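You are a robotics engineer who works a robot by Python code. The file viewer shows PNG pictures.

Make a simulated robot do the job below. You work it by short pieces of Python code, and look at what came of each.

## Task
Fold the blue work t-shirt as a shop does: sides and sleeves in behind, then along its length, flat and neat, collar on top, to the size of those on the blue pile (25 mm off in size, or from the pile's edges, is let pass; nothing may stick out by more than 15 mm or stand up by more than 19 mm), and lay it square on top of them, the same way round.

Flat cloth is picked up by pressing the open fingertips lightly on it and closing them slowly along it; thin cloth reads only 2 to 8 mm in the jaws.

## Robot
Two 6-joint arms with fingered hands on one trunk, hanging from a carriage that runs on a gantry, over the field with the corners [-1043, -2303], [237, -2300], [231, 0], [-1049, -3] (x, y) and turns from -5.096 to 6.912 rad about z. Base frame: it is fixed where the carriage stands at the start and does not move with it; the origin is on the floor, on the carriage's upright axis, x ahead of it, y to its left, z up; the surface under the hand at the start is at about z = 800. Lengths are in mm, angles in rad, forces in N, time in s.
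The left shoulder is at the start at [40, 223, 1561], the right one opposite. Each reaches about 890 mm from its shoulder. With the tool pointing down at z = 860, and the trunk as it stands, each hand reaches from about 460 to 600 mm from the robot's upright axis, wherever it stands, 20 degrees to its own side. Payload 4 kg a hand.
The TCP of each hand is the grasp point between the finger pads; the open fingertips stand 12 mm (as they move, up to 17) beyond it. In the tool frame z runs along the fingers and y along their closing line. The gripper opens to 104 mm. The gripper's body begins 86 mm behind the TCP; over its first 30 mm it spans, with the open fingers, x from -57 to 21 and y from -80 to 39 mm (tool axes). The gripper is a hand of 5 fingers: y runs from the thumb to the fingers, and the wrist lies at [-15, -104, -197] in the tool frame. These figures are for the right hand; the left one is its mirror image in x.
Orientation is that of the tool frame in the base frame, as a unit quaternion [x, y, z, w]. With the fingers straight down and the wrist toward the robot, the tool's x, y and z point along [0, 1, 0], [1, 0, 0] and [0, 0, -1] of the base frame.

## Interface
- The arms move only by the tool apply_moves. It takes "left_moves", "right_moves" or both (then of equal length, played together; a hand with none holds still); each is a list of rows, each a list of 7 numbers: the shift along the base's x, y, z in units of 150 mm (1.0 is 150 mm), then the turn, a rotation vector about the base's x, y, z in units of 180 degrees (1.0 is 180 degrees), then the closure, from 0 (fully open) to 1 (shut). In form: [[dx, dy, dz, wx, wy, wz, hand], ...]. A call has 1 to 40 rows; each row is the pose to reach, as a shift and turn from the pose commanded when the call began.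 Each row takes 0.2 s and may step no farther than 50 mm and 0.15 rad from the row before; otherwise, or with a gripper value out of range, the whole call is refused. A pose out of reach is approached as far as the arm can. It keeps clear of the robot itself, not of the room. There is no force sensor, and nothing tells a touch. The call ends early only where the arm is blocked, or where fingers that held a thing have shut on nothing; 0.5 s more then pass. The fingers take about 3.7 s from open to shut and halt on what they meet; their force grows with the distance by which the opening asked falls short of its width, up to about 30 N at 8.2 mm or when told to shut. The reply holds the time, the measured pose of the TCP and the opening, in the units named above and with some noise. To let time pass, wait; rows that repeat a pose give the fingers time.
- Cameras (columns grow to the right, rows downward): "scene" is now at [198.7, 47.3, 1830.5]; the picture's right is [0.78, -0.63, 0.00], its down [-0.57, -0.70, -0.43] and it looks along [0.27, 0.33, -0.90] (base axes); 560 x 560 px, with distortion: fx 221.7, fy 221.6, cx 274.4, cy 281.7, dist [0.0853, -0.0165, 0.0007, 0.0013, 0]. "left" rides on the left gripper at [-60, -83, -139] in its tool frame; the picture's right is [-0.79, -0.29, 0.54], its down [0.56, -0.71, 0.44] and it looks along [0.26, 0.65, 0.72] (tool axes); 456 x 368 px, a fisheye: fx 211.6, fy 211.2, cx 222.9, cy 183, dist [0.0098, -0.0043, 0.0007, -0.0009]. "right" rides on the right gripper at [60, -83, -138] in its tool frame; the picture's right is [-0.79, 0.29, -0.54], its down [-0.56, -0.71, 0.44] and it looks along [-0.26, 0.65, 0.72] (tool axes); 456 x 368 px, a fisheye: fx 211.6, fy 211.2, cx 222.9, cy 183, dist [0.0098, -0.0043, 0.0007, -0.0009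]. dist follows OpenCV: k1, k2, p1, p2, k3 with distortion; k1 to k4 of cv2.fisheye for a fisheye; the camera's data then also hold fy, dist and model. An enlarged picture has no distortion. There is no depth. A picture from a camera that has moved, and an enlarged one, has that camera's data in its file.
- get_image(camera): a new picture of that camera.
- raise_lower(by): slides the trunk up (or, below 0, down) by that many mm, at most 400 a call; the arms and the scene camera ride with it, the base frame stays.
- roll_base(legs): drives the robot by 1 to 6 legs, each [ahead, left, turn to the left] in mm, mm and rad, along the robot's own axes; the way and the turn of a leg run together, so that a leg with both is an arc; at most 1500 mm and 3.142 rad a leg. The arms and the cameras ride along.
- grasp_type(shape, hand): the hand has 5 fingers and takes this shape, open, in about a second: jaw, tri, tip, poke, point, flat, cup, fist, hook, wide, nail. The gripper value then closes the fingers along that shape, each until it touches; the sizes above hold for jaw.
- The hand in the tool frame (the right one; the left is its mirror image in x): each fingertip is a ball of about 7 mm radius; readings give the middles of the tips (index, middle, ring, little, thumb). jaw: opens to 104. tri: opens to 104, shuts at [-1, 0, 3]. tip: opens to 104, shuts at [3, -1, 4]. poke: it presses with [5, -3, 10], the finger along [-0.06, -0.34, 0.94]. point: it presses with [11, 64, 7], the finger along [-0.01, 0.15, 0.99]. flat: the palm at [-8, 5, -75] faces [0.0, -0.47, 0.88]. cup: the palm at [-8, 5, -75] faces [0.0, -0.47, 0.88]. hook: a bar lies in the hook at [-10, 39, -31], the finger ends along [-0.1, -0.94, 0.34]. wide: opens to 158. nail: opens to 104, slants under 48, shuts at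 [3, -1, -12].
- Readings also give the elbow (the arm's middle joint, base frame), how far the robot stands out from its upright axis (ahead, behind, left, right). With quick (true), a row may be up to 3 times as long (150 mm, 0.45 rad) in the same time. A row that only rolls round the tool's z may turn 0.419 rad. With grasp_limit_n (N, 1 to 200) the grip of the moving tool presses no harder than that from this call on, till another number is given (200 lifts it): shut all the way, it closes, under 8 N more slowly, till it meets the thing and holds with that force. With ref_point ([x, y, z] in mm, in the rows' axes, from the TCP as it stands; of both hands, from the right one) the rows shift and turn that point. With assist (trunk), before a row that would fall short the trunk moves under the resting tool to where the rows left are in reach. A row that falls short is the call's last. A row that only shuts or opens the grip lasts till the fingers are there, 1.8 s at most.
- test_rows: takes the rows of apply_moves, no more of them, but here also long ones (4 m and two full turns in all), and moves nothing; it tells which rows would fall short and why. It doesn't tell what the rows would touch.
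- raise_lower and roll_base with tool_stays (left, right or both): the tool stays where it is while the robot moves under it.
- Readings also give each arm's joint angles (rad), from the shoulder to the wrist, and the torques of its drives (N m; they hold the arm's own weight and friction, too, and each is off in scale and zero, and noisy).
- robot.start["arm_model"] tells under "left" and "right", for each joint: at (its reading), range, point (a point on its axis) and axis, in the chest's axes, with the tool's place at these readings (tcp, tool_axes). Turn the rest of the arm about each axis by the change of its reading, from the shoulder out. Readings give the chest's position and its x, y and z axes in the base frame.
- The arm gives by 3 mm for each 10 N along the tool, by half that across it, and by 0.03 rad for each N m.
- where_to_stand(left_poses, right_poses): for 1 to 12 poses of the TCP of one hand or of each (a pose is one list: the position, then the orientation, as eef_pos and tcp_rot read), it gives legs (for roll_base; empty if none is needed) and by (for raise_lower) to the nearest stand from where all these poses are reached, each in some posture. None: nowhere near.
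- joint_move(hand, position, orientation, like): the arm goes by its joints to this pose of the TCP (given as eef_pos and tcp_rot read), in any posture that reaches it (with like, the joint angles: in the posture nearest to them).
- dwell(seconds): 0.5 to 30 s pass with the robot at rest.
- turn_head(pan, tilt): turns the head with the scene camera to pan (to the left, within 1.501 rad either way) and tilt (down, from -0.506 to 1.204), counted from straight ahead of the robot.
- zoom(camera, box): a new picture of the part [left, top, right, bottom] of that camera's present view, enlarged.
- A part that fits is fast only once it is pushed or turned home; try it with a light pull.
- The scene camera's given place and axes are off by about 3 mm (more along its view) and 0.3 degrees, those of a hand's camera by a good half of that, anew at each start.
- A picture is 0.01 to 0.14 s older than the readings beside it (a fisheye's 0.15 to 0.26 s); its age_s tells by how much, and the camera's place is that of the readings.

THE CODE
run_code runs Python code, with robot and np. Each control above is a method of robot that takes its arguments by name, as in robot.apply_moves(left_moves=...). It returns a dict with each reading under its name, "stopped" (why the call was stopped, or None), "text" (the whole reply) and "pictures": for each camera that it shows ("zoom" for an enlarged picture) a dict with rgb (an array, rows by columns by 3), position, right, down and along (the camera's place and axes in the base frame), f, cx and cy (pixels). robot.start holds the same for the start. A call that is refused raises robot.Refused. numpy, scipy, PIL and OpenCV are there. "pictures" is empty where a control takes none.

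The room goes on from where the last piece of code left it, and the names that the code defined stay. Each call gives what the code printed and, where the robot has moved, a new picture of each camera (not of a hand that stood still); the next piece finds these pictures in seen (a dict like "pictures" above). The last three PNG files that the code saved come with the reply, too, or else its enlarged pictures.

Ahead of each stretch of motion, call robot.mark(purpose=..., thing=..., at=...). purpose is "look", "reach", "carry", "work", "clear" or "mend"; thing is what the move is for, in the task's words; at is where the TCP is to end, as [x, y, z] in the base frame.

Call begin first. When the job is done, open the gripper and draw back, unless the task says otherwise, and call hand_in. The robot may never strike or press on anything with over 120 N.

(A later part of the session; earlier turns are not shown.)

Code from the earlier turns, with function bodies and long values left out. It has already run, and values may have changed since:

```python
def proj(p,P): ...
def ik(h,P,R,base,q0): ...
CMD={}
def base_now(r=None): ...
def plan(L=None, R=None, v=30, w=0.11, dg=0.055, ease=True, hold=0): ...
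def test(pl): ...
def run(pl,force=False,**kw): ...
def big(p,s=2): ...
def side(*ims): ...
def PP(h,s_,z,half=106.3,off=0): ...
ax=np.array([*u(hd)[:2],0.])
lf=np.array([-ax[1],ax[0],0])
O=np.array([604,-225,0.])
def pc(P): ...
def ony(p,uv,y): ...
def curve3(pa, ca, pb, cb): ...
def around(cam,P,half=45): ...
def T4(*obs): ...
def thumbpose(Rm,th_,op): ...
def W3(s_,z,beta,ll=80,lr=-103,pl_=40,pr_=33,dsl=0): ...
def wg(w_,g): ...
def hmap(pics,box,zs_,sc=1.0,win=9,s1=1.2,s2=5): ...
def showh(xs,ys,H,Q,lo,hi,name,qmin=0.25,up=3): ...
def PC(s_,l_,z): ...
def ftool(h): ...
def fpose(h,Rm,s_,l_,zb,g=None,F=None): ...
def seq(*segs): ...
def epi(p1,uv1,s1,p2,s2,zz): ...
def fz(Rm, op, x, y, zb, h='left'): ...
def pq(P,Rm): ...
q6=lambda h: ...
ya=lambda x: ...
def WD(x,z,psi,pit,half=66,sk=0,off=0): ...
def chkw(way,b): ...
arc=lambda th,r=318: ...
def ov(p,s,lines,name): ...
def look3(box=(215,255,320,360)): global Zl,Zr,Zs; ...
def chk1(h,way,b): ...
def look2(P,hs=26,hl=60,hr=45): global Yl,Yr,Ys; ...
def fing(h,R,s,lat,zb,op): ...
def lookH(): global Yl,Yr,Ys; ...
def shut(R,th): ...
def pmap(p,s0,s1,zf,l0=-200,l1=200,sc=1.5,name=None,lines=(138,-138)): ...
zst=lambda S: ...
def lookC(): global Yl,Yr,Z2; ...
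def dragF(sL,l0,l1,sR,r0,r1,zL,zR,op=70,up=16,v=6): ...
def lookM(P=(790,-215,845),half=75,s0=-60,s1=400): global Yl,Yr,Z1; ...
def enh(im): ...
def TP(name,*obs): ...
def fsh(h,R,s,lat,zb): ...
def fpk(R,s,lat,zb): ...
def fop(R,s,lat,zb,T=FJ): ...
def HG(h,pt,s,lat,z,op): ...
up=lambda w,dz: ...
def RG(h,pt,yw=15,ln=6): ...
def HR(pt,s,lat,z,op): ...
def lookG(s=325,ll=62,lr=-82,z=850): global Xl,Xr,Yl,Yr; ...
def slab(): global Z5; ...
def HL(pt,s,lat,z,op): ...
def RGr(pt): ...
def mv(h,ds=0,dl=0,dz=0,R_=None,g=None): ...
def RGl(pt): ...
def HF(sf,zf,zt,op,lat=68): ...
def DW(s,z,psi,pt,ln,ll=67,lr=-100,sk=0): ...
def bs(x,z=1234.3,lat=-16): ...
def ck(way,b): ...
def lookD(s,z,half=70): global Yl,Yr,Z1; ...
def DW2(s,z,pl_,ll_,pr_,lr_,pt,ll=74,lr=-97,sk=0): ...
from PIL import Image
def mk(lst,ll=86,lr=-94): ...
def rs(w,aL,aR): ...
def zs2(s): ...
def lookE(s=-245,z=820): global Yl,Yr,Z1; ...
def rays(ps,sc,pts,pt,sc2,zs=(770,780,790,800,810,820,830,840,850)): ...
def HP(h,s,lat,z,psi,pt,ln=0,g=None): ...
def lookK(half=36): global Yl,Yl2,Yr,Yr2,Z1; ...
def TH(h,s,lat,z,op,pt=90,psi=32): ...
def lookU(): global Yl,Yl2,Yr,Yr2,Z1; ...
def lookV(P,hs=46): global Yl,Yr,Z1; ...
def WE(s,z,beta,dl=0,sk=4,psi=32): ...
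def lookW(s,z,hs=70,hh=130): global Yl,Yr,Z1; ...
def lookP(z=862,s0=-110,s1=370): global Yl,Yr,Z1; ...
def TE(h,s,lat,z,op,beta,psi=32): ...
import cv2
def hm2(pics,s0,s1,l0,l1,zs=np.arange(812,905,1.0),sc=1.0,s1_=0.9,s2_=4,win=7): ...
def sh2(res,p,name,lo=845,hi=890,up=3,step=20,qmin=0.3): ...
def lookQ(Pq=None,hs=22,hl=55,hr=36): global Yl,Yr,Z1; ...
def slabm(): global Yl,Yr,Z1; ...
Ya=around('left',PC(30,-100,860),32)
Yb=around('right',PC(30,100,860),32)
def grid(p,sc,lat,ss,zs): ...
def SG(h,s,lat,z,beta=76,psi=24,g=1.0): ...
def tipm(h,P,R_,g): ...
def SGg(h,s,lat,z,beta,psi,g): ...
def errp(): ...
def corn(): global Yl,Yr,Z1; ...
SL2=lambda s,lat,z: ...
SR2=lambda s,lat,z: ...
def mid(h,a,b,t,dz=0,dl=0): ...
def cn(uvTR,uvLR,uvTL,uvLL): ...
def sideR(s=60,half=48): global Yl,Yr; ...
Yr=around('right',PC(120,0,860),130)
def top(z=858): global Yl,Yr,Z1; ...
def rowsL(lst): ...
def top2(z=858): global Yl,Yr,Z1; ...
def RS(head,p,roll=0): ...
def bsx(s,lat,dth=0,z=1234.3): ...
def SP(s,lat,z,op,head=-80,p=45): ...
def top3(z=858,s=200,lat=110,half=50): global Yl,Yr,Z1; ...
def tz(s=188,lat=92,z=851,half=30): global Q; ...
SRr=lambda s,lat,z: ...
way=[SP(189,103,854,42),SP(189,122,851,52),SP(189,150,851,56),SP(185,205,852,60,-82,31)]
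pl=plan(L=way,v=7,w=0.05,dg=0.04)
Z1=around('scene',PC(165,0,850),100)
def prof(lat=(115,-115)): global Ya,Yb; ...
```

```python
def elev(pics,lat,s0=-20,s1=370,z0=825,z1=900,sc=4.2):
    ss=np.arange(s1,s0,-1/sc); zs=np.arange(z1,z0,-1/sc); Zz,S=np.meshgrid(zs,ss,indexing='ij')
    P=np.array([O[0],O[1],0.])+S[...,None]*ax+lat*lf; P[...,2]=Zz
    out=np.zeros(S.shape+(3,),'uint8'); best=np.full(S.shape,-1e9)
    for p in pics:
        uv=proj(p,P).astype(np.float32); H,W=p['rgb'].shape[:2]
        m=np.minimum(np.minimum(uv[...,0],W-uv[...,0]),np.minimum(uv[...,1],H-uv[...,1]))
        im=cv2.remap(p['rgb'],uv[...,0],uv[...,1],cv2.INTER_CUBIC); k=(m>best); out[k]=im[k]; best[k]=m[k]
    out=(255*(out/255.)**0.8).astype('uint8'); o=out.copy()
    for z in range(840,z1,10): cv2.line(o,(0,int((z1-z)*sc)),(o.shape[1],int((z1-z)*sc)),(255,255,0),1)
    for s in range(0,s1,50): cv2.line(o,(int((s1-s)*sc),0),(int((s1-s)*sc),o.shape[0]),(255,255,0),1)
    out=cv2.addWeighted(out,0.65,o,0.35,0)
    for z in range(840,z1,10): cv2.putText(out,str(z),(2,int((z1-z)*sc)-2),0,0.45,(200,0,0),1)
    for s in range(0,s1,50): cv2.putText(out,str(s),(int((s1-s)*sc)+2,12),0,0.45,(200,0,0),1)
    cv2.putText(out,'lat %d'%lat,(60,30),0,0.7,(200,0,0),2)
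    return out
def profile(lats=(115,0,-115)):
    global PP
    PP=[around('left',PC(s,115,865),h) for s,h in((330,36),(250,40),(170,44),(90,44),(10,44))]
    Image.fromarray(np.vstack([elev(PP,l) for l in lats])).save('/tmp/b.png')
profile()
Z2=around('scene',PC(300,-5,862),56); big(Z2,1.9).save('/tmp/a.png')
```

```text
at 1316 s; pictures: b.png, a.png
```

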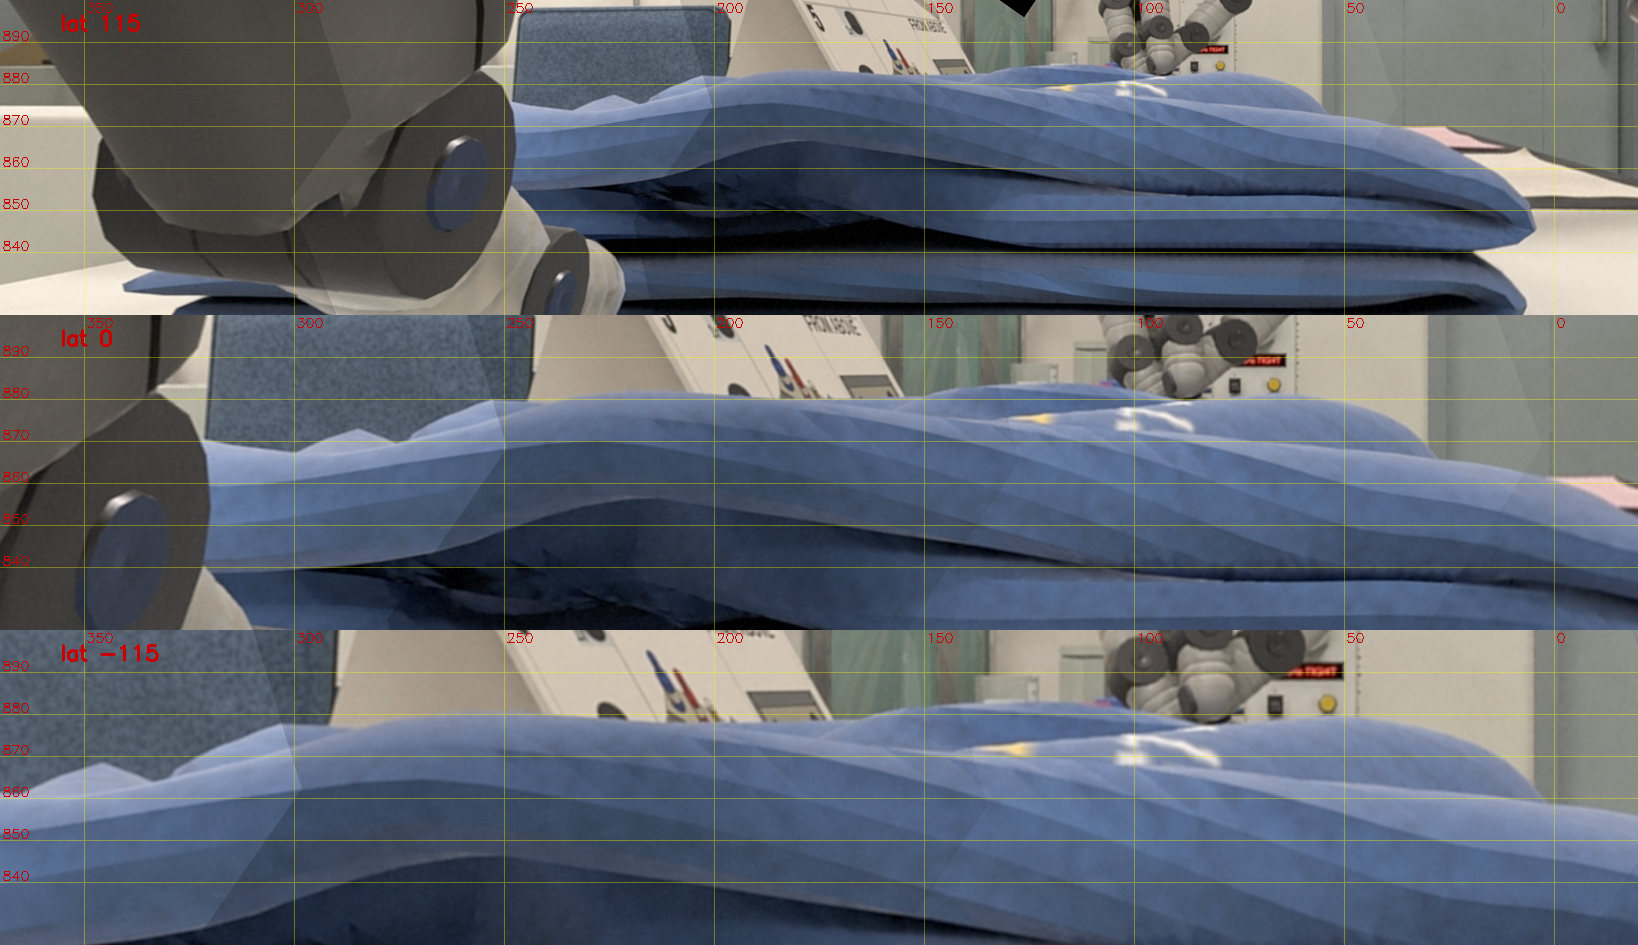

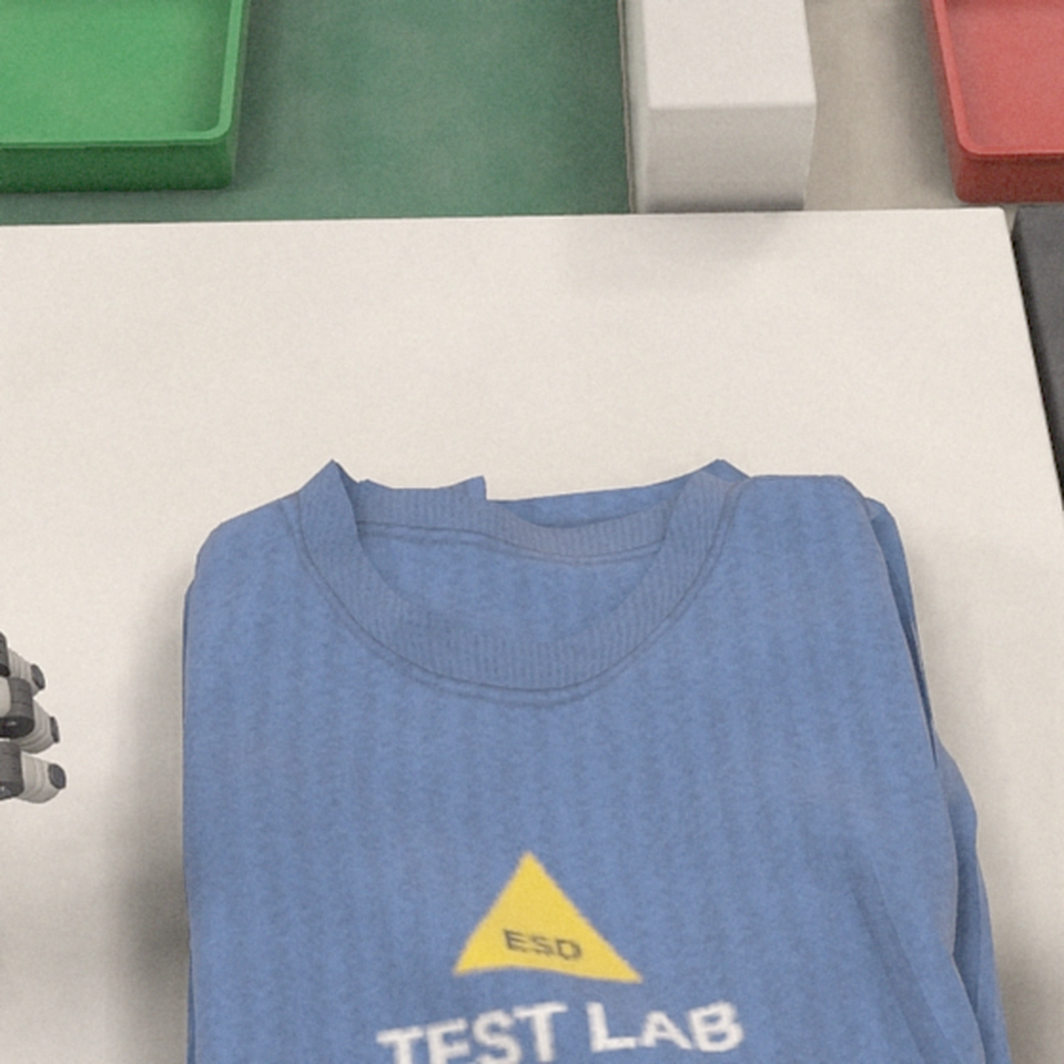

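```python
RLs=RS(-72,78); RRs=RS(68,78)
b=tuple(base_now())
for h,R_,pts in(('left',RLs,((185,108),(140,108),(295,100))),('right',RRs,((135,-112),(60,-110),(200,-112),(290,-110)))):
    q=q6(h)
    for s,l in pts:
        P,_,_=fsh(h,R_,s,l,852); q,e,pp=ik(h,P,R_,b,q)
        print(h,s,l,'e%.0f'%e,np.round(q,2),'wrist',pc(pp[4]),'elbow',pc(pp[2]))
    print(np.round([pc(t) for t in tipm(h,P,R_,1.0)]))
```

```text
left 185 108 e0 [ 0.52 -0.13  1.54  0.68 -1.67 -1.  ] wrist [ 143.7  250.9 1031.8] elbow [-164.6  213.   953.4]
left 140 108 e0 [ 0.4  -0.15  1.74  0.66 -1.74 -0.97] wrist [  98.8  251.  1031.8] elbow [-202.   204.9  931.9]
left 295 100 e0 [ 0.95 -0.1   0.77  0.73 -1.39 -1.2 ] wrist [ 253.8  243.  1031.8] elbow [ -65.   223.2 1059. ]
[[280.  93. 858.]
 [296.  98. 858.]
 [311. 103. 862.]
 [328. 110. 874.]
 [282. 109. 856.]]
right 135 -112 e0 [ 0.35  0.06  1.81  0.84 -1.69 -0.88] wrist [  83.9 -251.7 1031.8] elbow [-214.9 -209.8  922. ]
right 60 -110 e0 [ 0.15  0.07  2.09  0.86 -1.73 -0.81] wrist [   8.8 -249.7 1031.8] elbow [-281.6 -215.3  899.2]
right 200 -112 e0 [ 0.54  0.04  1.51  0.82 -1.63 -0.97] wrist [ 148.8 -251.7 1031.8] elbow [-159.1 -204.7  954.5]
right 290 -110 e0 [ 0.87  0.03  0.92  0.81 -1.45 -1.16] wrist [ 238.7 -249.7 1031.8] elbow [ -78.2 -199.3 1036.4]
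[[ 276. -102.  858.]
 [ 291. -108.  858.]
 [ 306. -114.  862.]
 [ 323. -122.  874.]
 [ 276. -118.  856.]]
at 1316 s; pictures: none, as the robot has not moved
```

```python
RLs=RS(-72,75); RRs=RS(68,75)
VL=(CMD['left']['P'].copy(),CMD['left']['R'].copy(),CMD['left']['g'])
b1=fsh('left',RLs,182,106,897)
way=[mid('left',VL,b1,0.45,34,10),b1,fsh('left',RLs,182,106,875),fsh('left',RLs,182,106,853)]
pl=plan(L=way,v=10,w=0.07,dg=0.045,hold=1); print(test(pl),len(pl['left']))
for i in range(0,len(pl['left']),3): print(i,[tuple(np.round(pc(t_)).astype(int).tolist()) for t_ in tipm('left',*pl['left'][i])[[0,2,4]]])
robot.mark(purpose='work',thing='blue work t-shirt (pat its left edge flat)',at=[float(x) for x in way[-1][0]])
run(pl); errp(); top3(s=190,lat=115)
```

```text
['every row is in reach'] 20
0 [(181, 164, 919), (218, 172, 922), (184, 204, 858)]
3 [(180, 153, 938), (215, 161, 940), (180, 194, 894)]
6 [(177, 139, 940), (211, 148, 943), (175, 177, 912)]
9 [(173, 122, 928), (205, 132, 932), (172, 152, 914)]
12 [(169, 104, 913), (199, 113, 917), (169, 122, 908)]
15 [(168, 99, 884), (198, 109, 888), (169, 115, 881)]
18 [(168, 99, 859), (198, 109, 863), (169, 115, 856)]
left err s,lat,z [ 0.4 -0.   0.5] tips [[166.0, 103.0, 859.0], [182.0, 107.0, 859.0], [173.0, 109.0, 860.0]] dtq [-3.85 -4.65  0.03 -0.72 -1.11  0.22 -0.03]
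right err s,lat,z [-1.3  0.3 -0.2] tips [[82.0, -168.0, 883.0], [92.0, -181.0, 876.0], [82.0, -182.0, 882.0]] dtq [ 0.99 -0.94 -0.23  1.43  0.16 -0.08  0.04]
at 1323 s; pictures: scene, left, a.png, b.png
```

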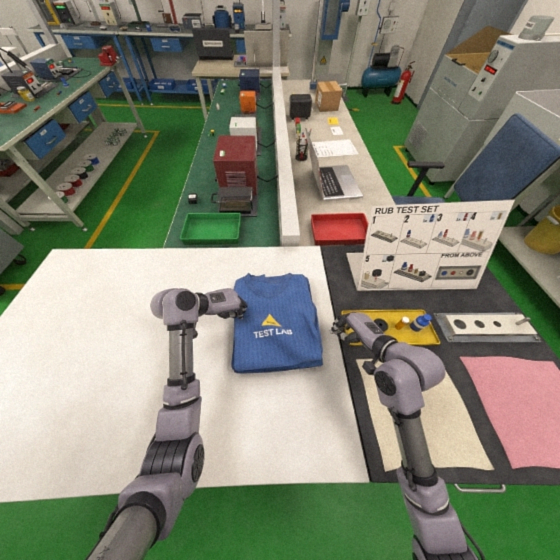

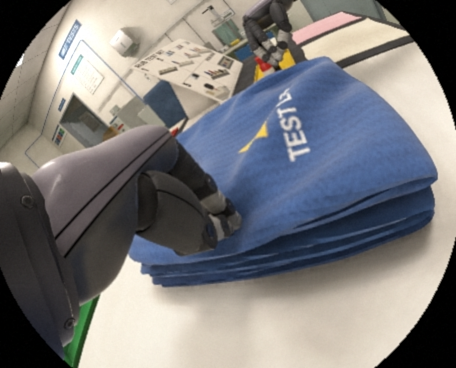

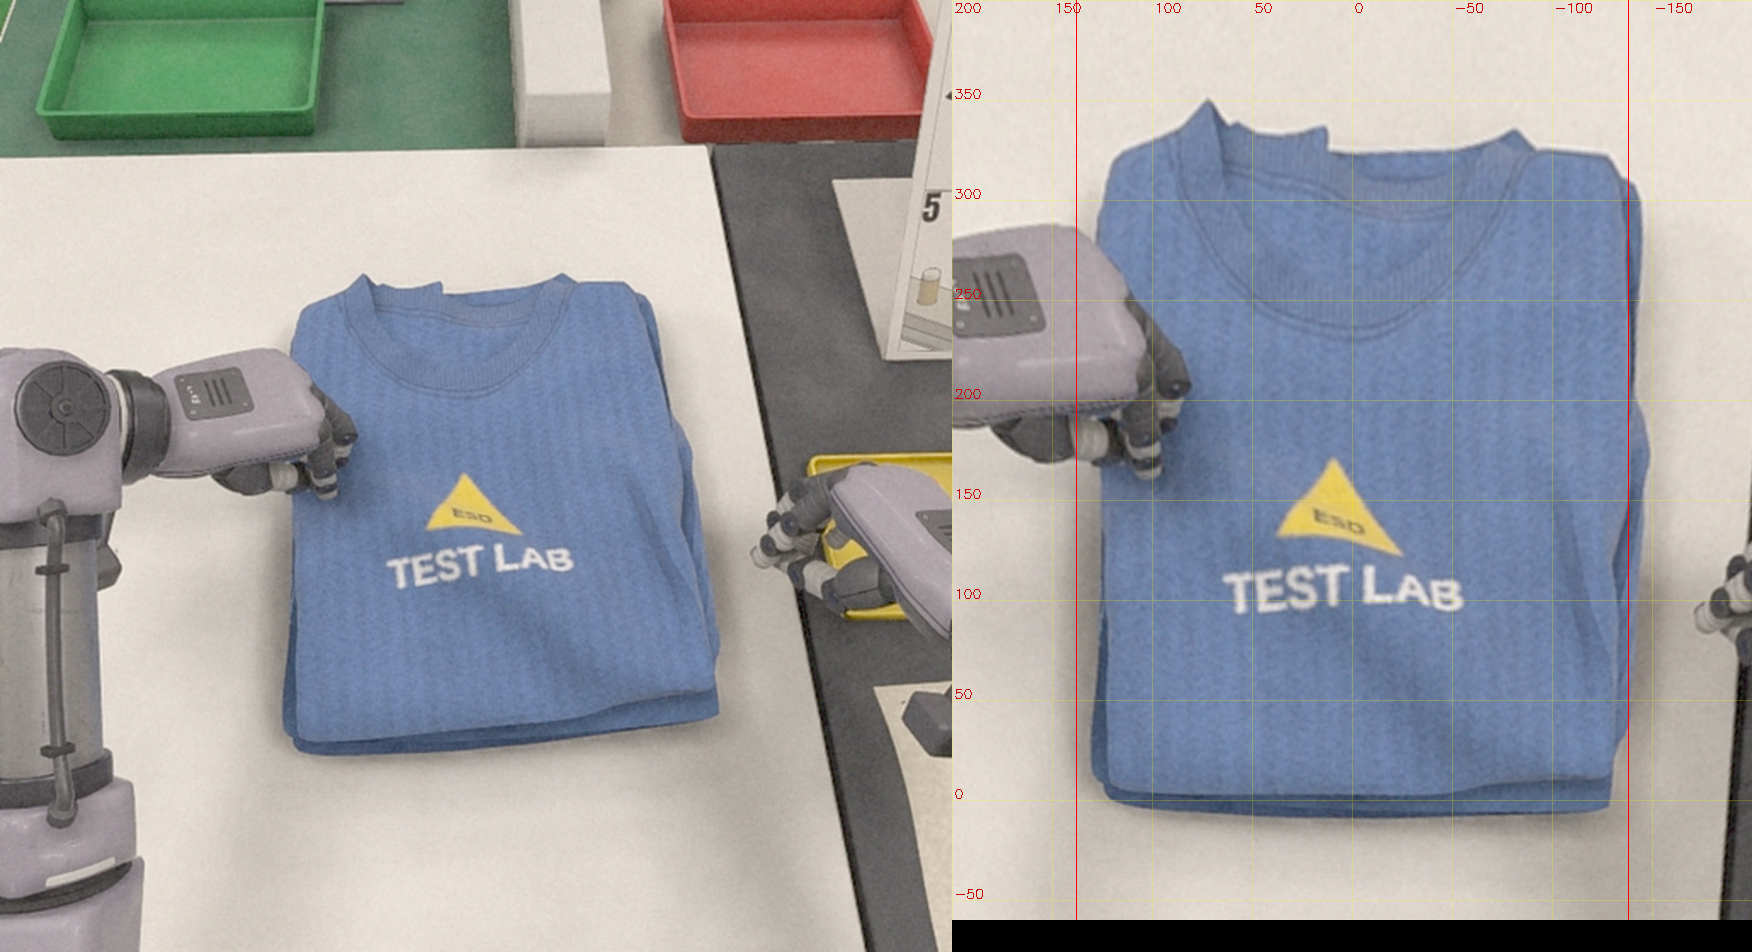

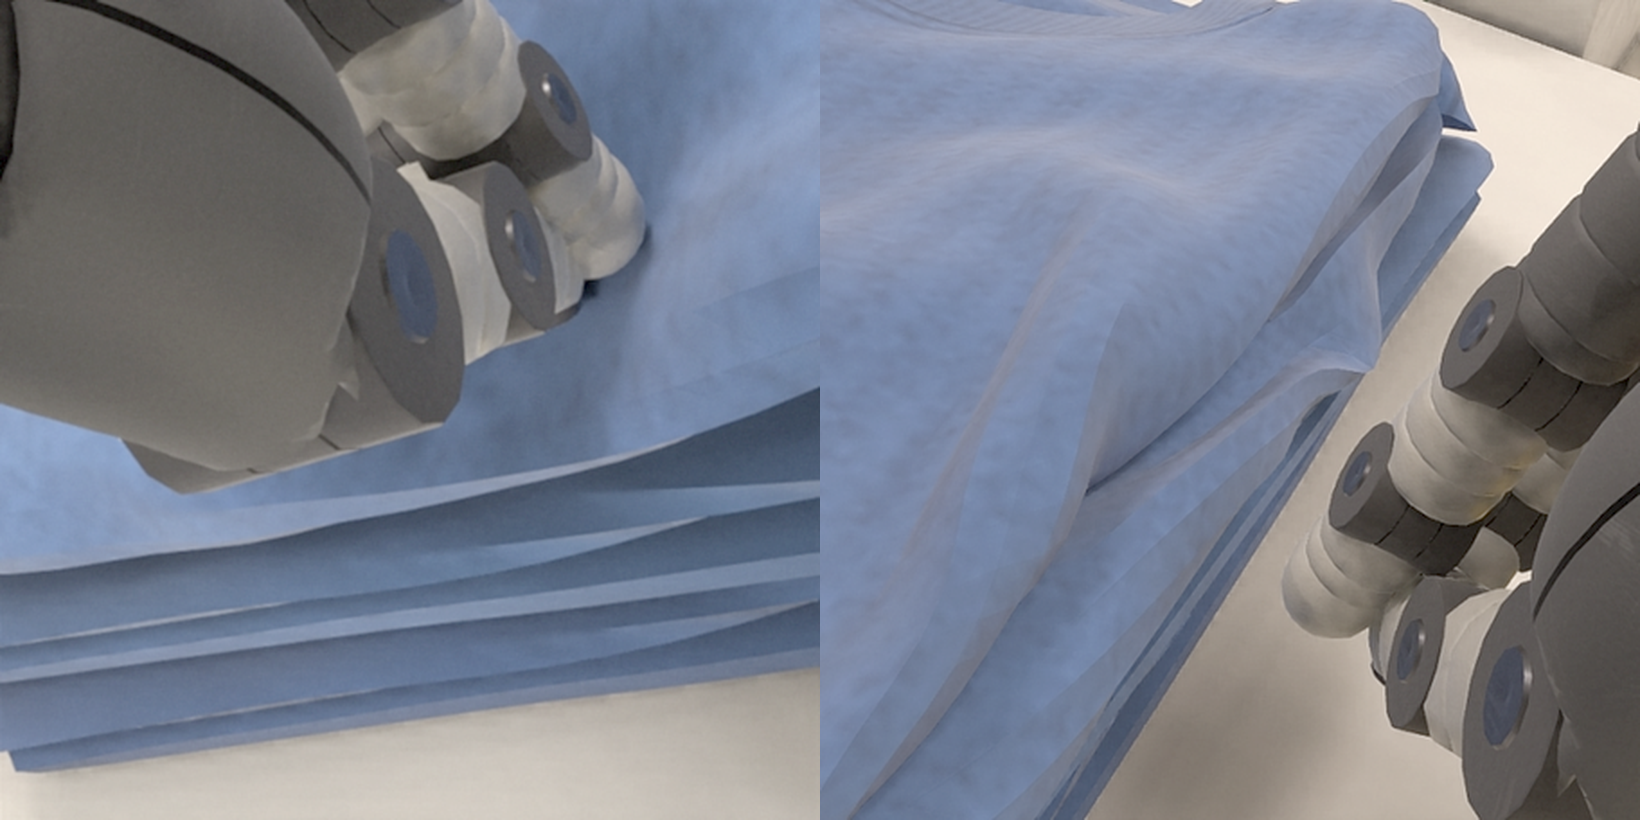

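```python
def pat(h,R_,pts,up=888):
    way=[]
    for s,l,z in pts: way+=[fsh(h,R_,s,l,up),fsh(h,R_,s,l,z),fsh(h,R_,s,l,z-0.05),fsh(h,R_,s,l,up-6)]
    return way
VL2=SP(205,250,852,60,-55,31)
VL2=(VL2[0],VL2[1],1.0)
way=[fsh('left',RLs,182,106,850),fsh('left',RLs,182,106,849.95),fsh('left',RLs,182,106,882)]+pat('left',RLs,[(130,106,851),(235,104,851),(288,102,852)])
way+=[fsh('left',RLs,280,140,900),VL2]
pl=plan(L=way,v=9,w=0.07); print(test(pl),len(pl['left']))
run(pl); errp()
Z1=around('scene',PC(165,0,850),100)
side(big(Z1,1.7),pmap(Z1,-60,400,860,sc=2.0)).save('/tmp/a.png'); profile(); print(pc(PP[0]['position']))
```

```text
['every row is in reach'] 71
left err s,lat,z [-0.4 -0.7 -0.4] tips [[212.0, 228.0, 885.0], [227.0, 234.0, 888.0], [219.0, 240.0, 883.0]] dtq [-4.69  2.82  0.14  0.42  0.14 -0.1   0.  ]
right err s,lat,z [-1.5  0.1 -0.2] tips [[81.0, -168.0, 883.0], [92.0, -181.0, 876.0], [81.0, -182.0, 880.0]] dtq [ 1.62 -0.99 -0.34  0.25  0.13 -0.07  0.1 ]
[ 71.1 332.8 886. ]
at 1341 s; pictures: scene, left, a.png, b.png
```

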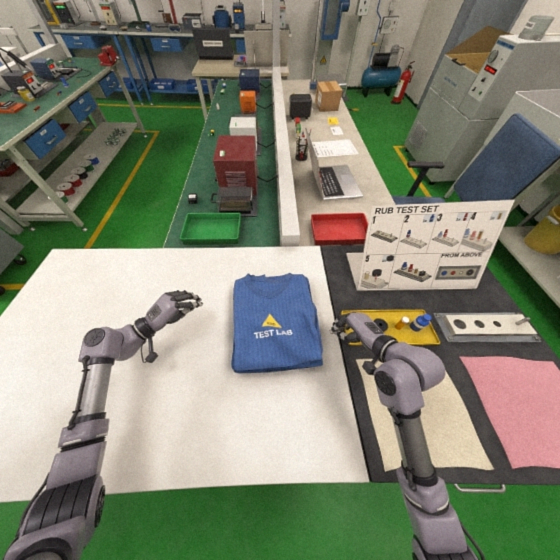

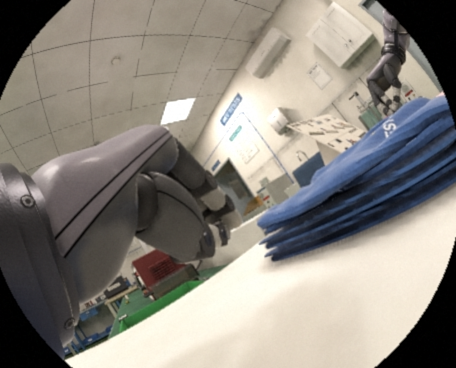

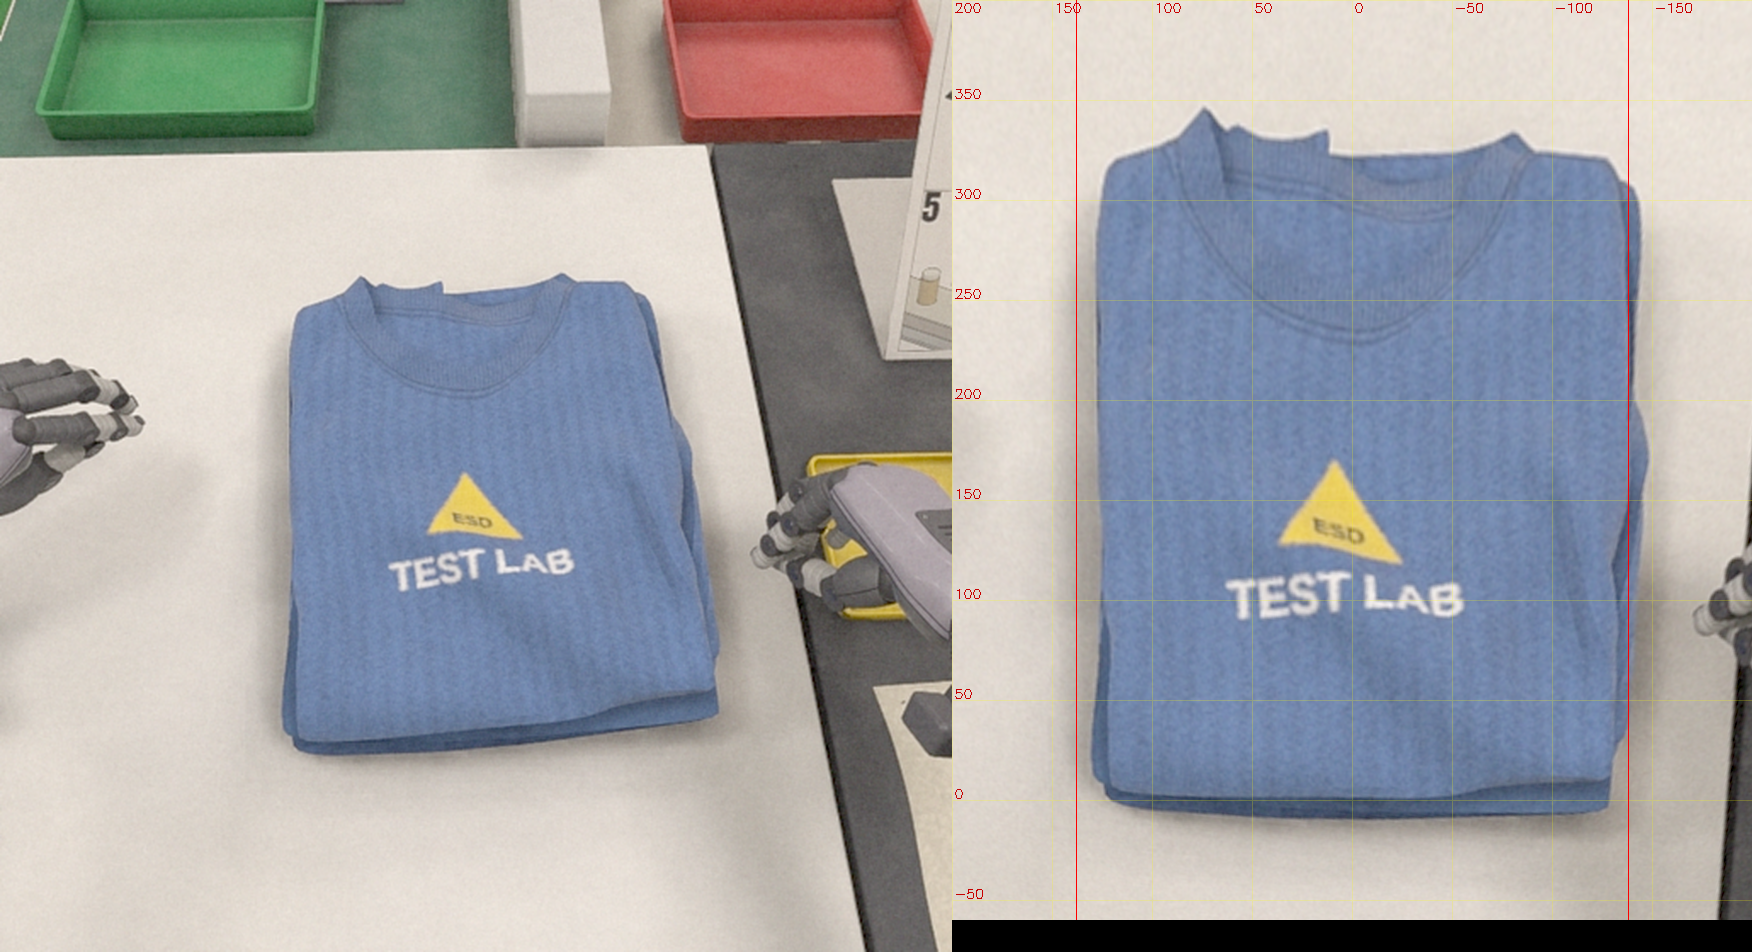

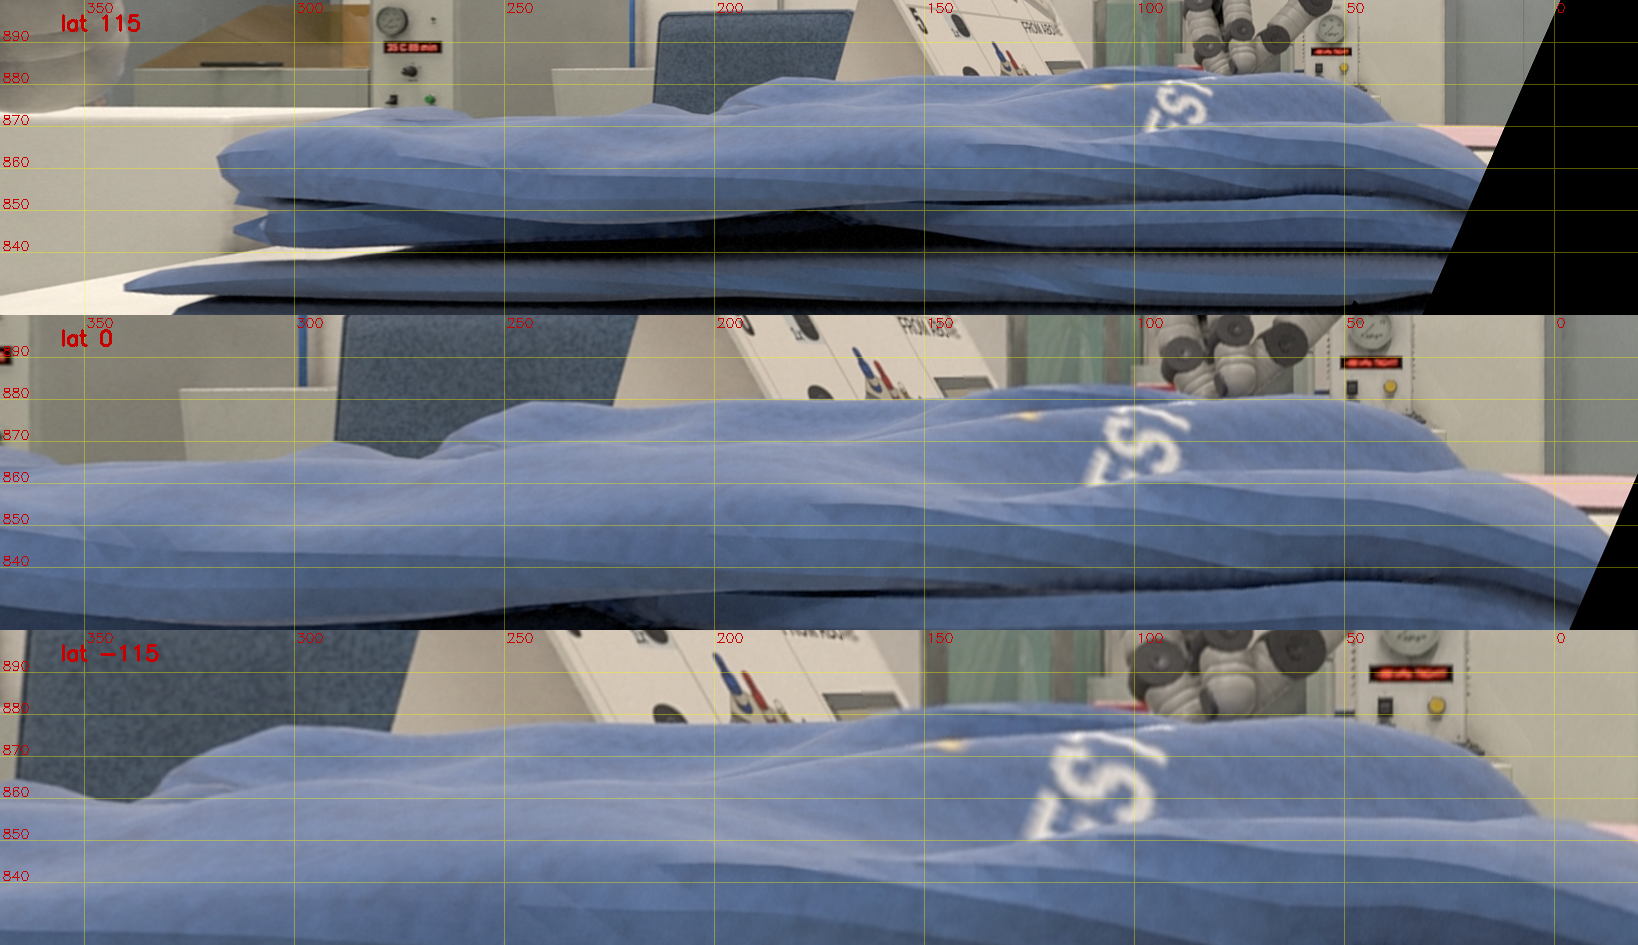

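```python
cR=(CMD['right']['P'],CMD['right']['R'],1.0); b1=fsh('right',RRs,145,-100,900)
a0=(cR[0]+np.array([0,0,30.]),cR[1],0.8)
way=[a0,mid('right',a0,(b1[0],b1[1],0.8),0.55,14,0),b1,fsh('right',RRs,145,-100,878),fsh('right',RRs,145,-100,853)]
pl=plan(R=way,v=10,w=0.07,dg=0.04,hold=1); print(test(pl),len(pl['right']))
lowest=[]
for i in range(0,len(pl['right']),2):
    P,R_,g=pl['right'][i]; print(i,[tuple(np.round(pc(t_)).astype(int).tolist()) for t_ in tipm('right',P,R_,g)[[0,3,4]]],'b3',pc(P+R_@np.array([-57,-80,-86.])),'wr',pc(P+R_@np.array([-15,-104,-197.])))
```

```text
['every row is in reach'] 28
0 [(91, -168, 888), (97, -221, 882), (75, -175, 882)] b3 [  -4.4 -267.8  915.4] wr [ -60.6 -279.6 1022. ]
2 [(95, -167, 900), (101, -222, 894), (72, -175, 891)] b3 [  -4.4 -267.8  926.2] wr [ -60.6 -279.6 1032.8]
4 [(98, -167, 913), (104, -222, 906), (68, -175, 902)] b3 [  -4.4 -267.8  937.6] wr [ -60.6 -279.6 1044.1]
6 [(103, -159, 924), (113, -215, 919), (71, -171, 911)] b3 [   7.1 -267.8  949.1] wr [ -50.2 -280.9 1055. ]
8 [(108, -148, 926), (125, -202, 924), (78, -164, 914)] b3 [  25.5 -266.4  954.6] wr [ -33.  -281.9 1059.4]
10 [(112, -137, 928), (136, -188, 929), (85, -157, 915)] b3 [  44.7 -263.3  959.6] wr [ -14.8 -281.3 1063.6]
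12 [(116, -126, 928), (147, -173, 933), (92, -150, 916)] b3 [  64.5 -258.3  964.7] wr [   4.4 -279.  1067.8]
14 [(121, -115, 928), (156, -158, 935), (100, -142, 916)] b3 [  84.5 -251.4  969.4] wr [  24.3 -274.9 1071.8]
16 [(124, -106, 925), (164, -144, 935), (110, -134, 916)] b3 [ 104.7 -242.6  972.9] wr [  44.6 -268.8 1074.7]
18 [(126, -99, 920), (170, -130, 933), (119, -123, 914)] b3 [ 124.5 -231.8  975.2] wr [  65.  -260.7 1076.6]
20 [(130, -93, 912), (176, -117, 928), (129, -111, 909)] b3 [ 144.  -219.   974.9] wr [  85.3 -250.7 1075.9]
22 [(131, -92, 894), (177, -113, 910), (131, -108, 891)] b3 [ 149.2 -215.1  958.2] wr [  90.8 -247.5 1059.2]
24 [(131, -92, 874), (177, -113, 890), (131, -108, 871)] b3 [ 149.2 -215.1  938.5] wr [  90.8 -247.5 1039.5]
26 [(131, -92, 859), (177, -113, 875), (131, -108, 856)] b3 [ 149.2 -215.1  923.7] wr [  90.8 -247.5 1024.7]
at 1341 s; pictures: scene
```

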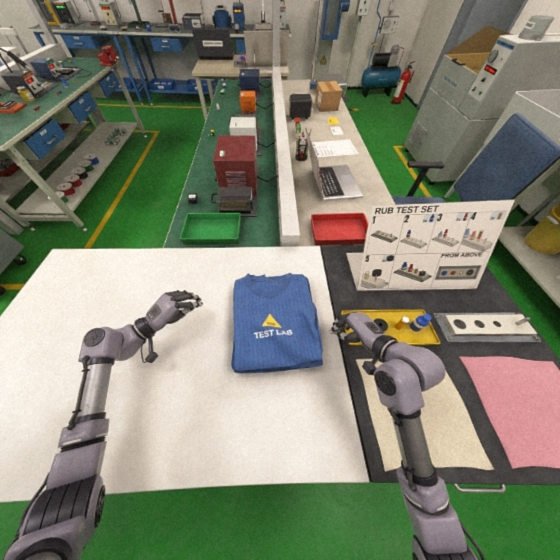

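```python
robot.mark(purpose='work',thing='blue work t-shirt (smooth its right side)',at=[float(x) for x in fsh('right',RRs,153,-111,852)[0]])
run(pl); errp()
def chk(lats=(115,0,-115)):
    global Z1,Yr
    Z1=around('scene',PC(165,0,850),100)
    side(big(Z1,1.7),pmap(Z1,-60,400,860,sc=2.0)).save('/tmp/a.png'); profile(lats)
chk((0,-115))
```

```text
left err s,lat,z [-0.3 -0.5 -0.4] tips [[213.0, 229.0, 885.0], [228.0, 235.0, 888.0], [219.0, 240.0, 883.0]] dtq [-4.32  3.13  0.36  0.28  0.14 -0.13  0.03]
right err s,lat,z [-1.1 -0.2  0.1] tips [[129.0, -93.0, 859.0], [144.0, -101.0, 858.0], [135.0, -100.0, 862.0]] dtq [ 5.41 -4.43 -0.22 -0.21  0.76 -0.68  0.01]
at 1347 s; pictures: scene, right, a.png, b.png
```

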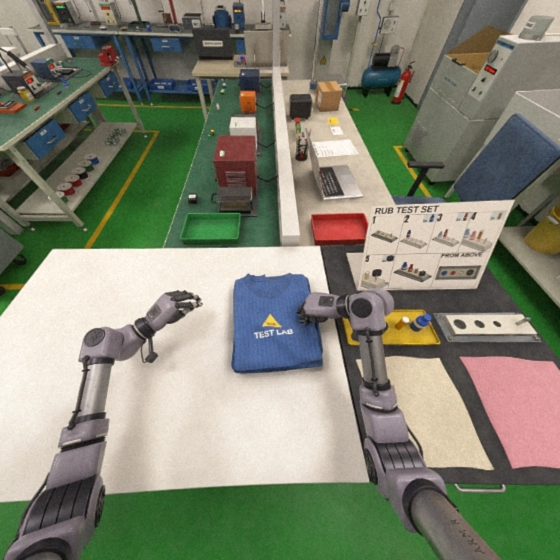

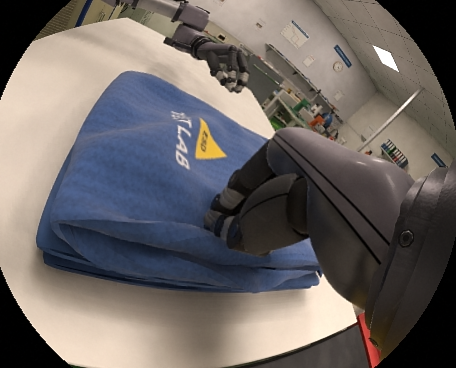

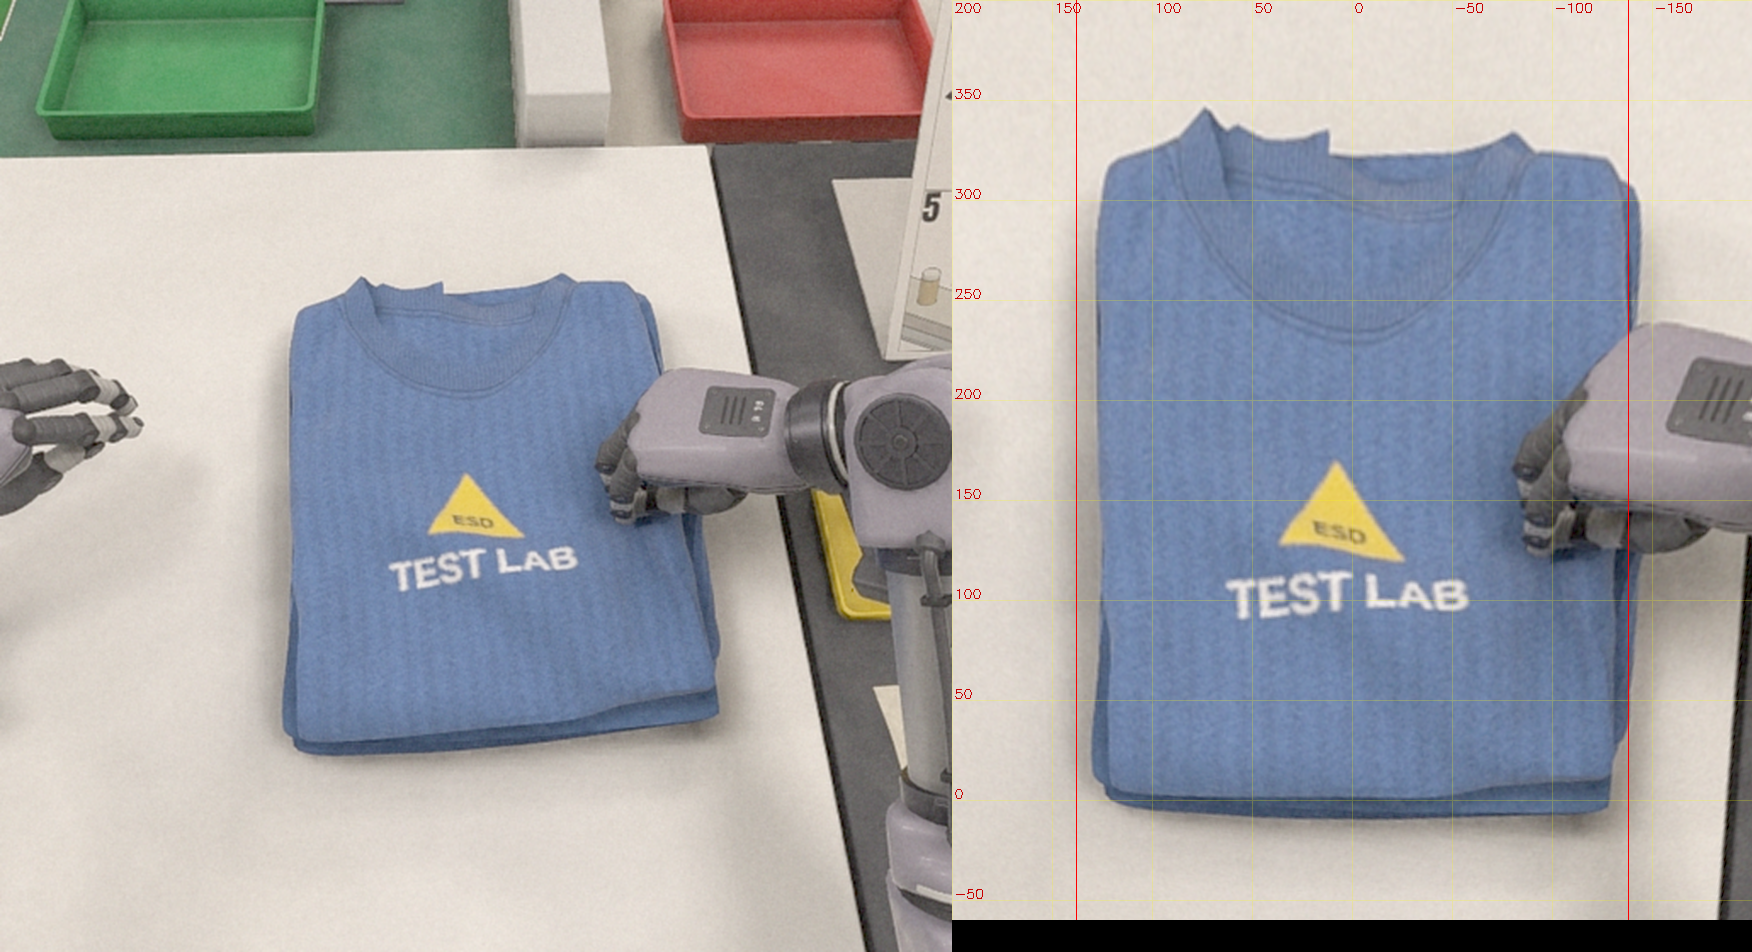

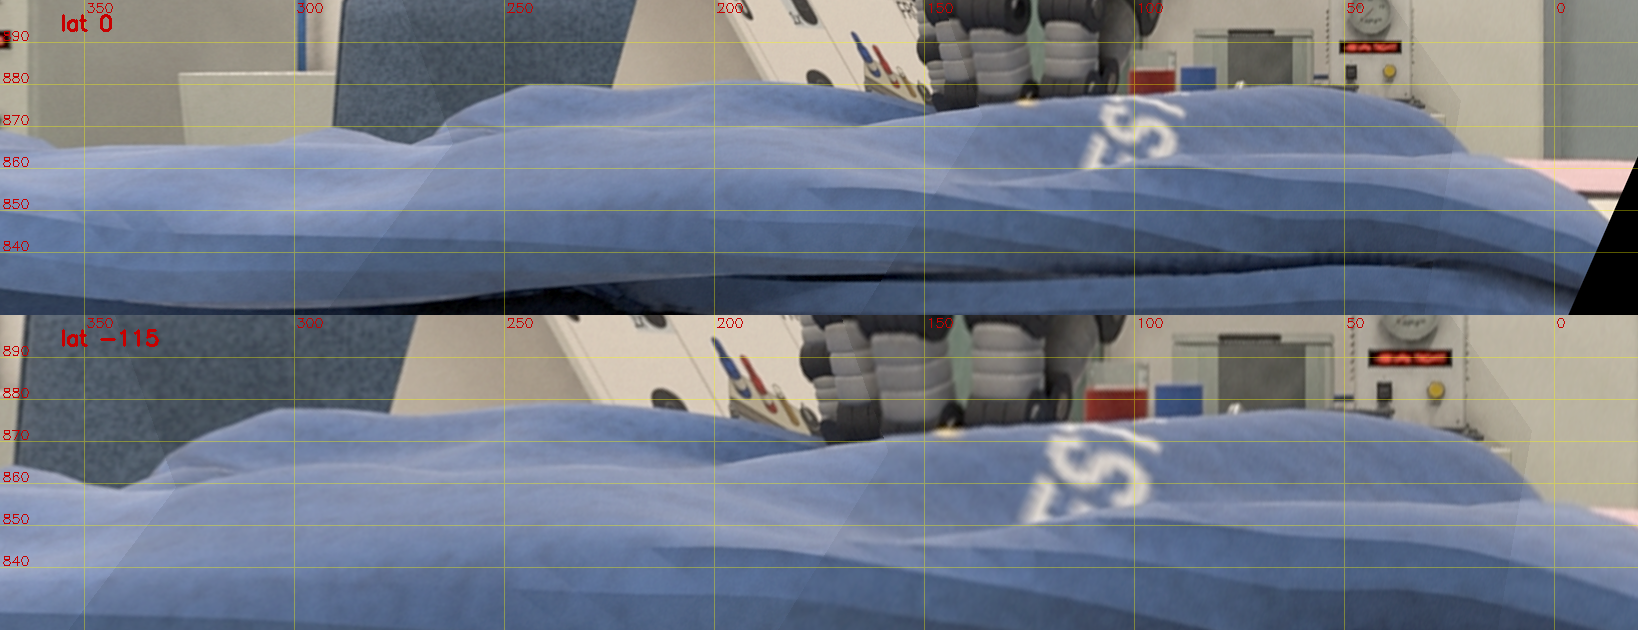

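```python
run(plan(R=[fsh('right',RRs,146,-101,851),fsh('right',RRs,154,-112,851)],v=3,hold=1)); errp(); chk((0,-115))
```

```text
left err s,lat,z [-0.4 -0.5 -0.4] tips [[212.0, 230.0, 885.0], [227.0, 235.0, 888.0], [219.0, 240.0, 883.0]] dtq [-4.22  3.13  0.09  0.59  0.1  -0.14  0.02]
right err s,lat,z [-1.3  0.5  0.5] tips [[138.0, -104.0, 857.0], [152.0, -112.0, 856.0], [144.0, -112.0, 860.0]] dtq [ 6.71 -2.58  0.22 -0.51  0.42 -0.57  0.01]
at 1349 s; pictures: scene, right, a.png, b.png
```

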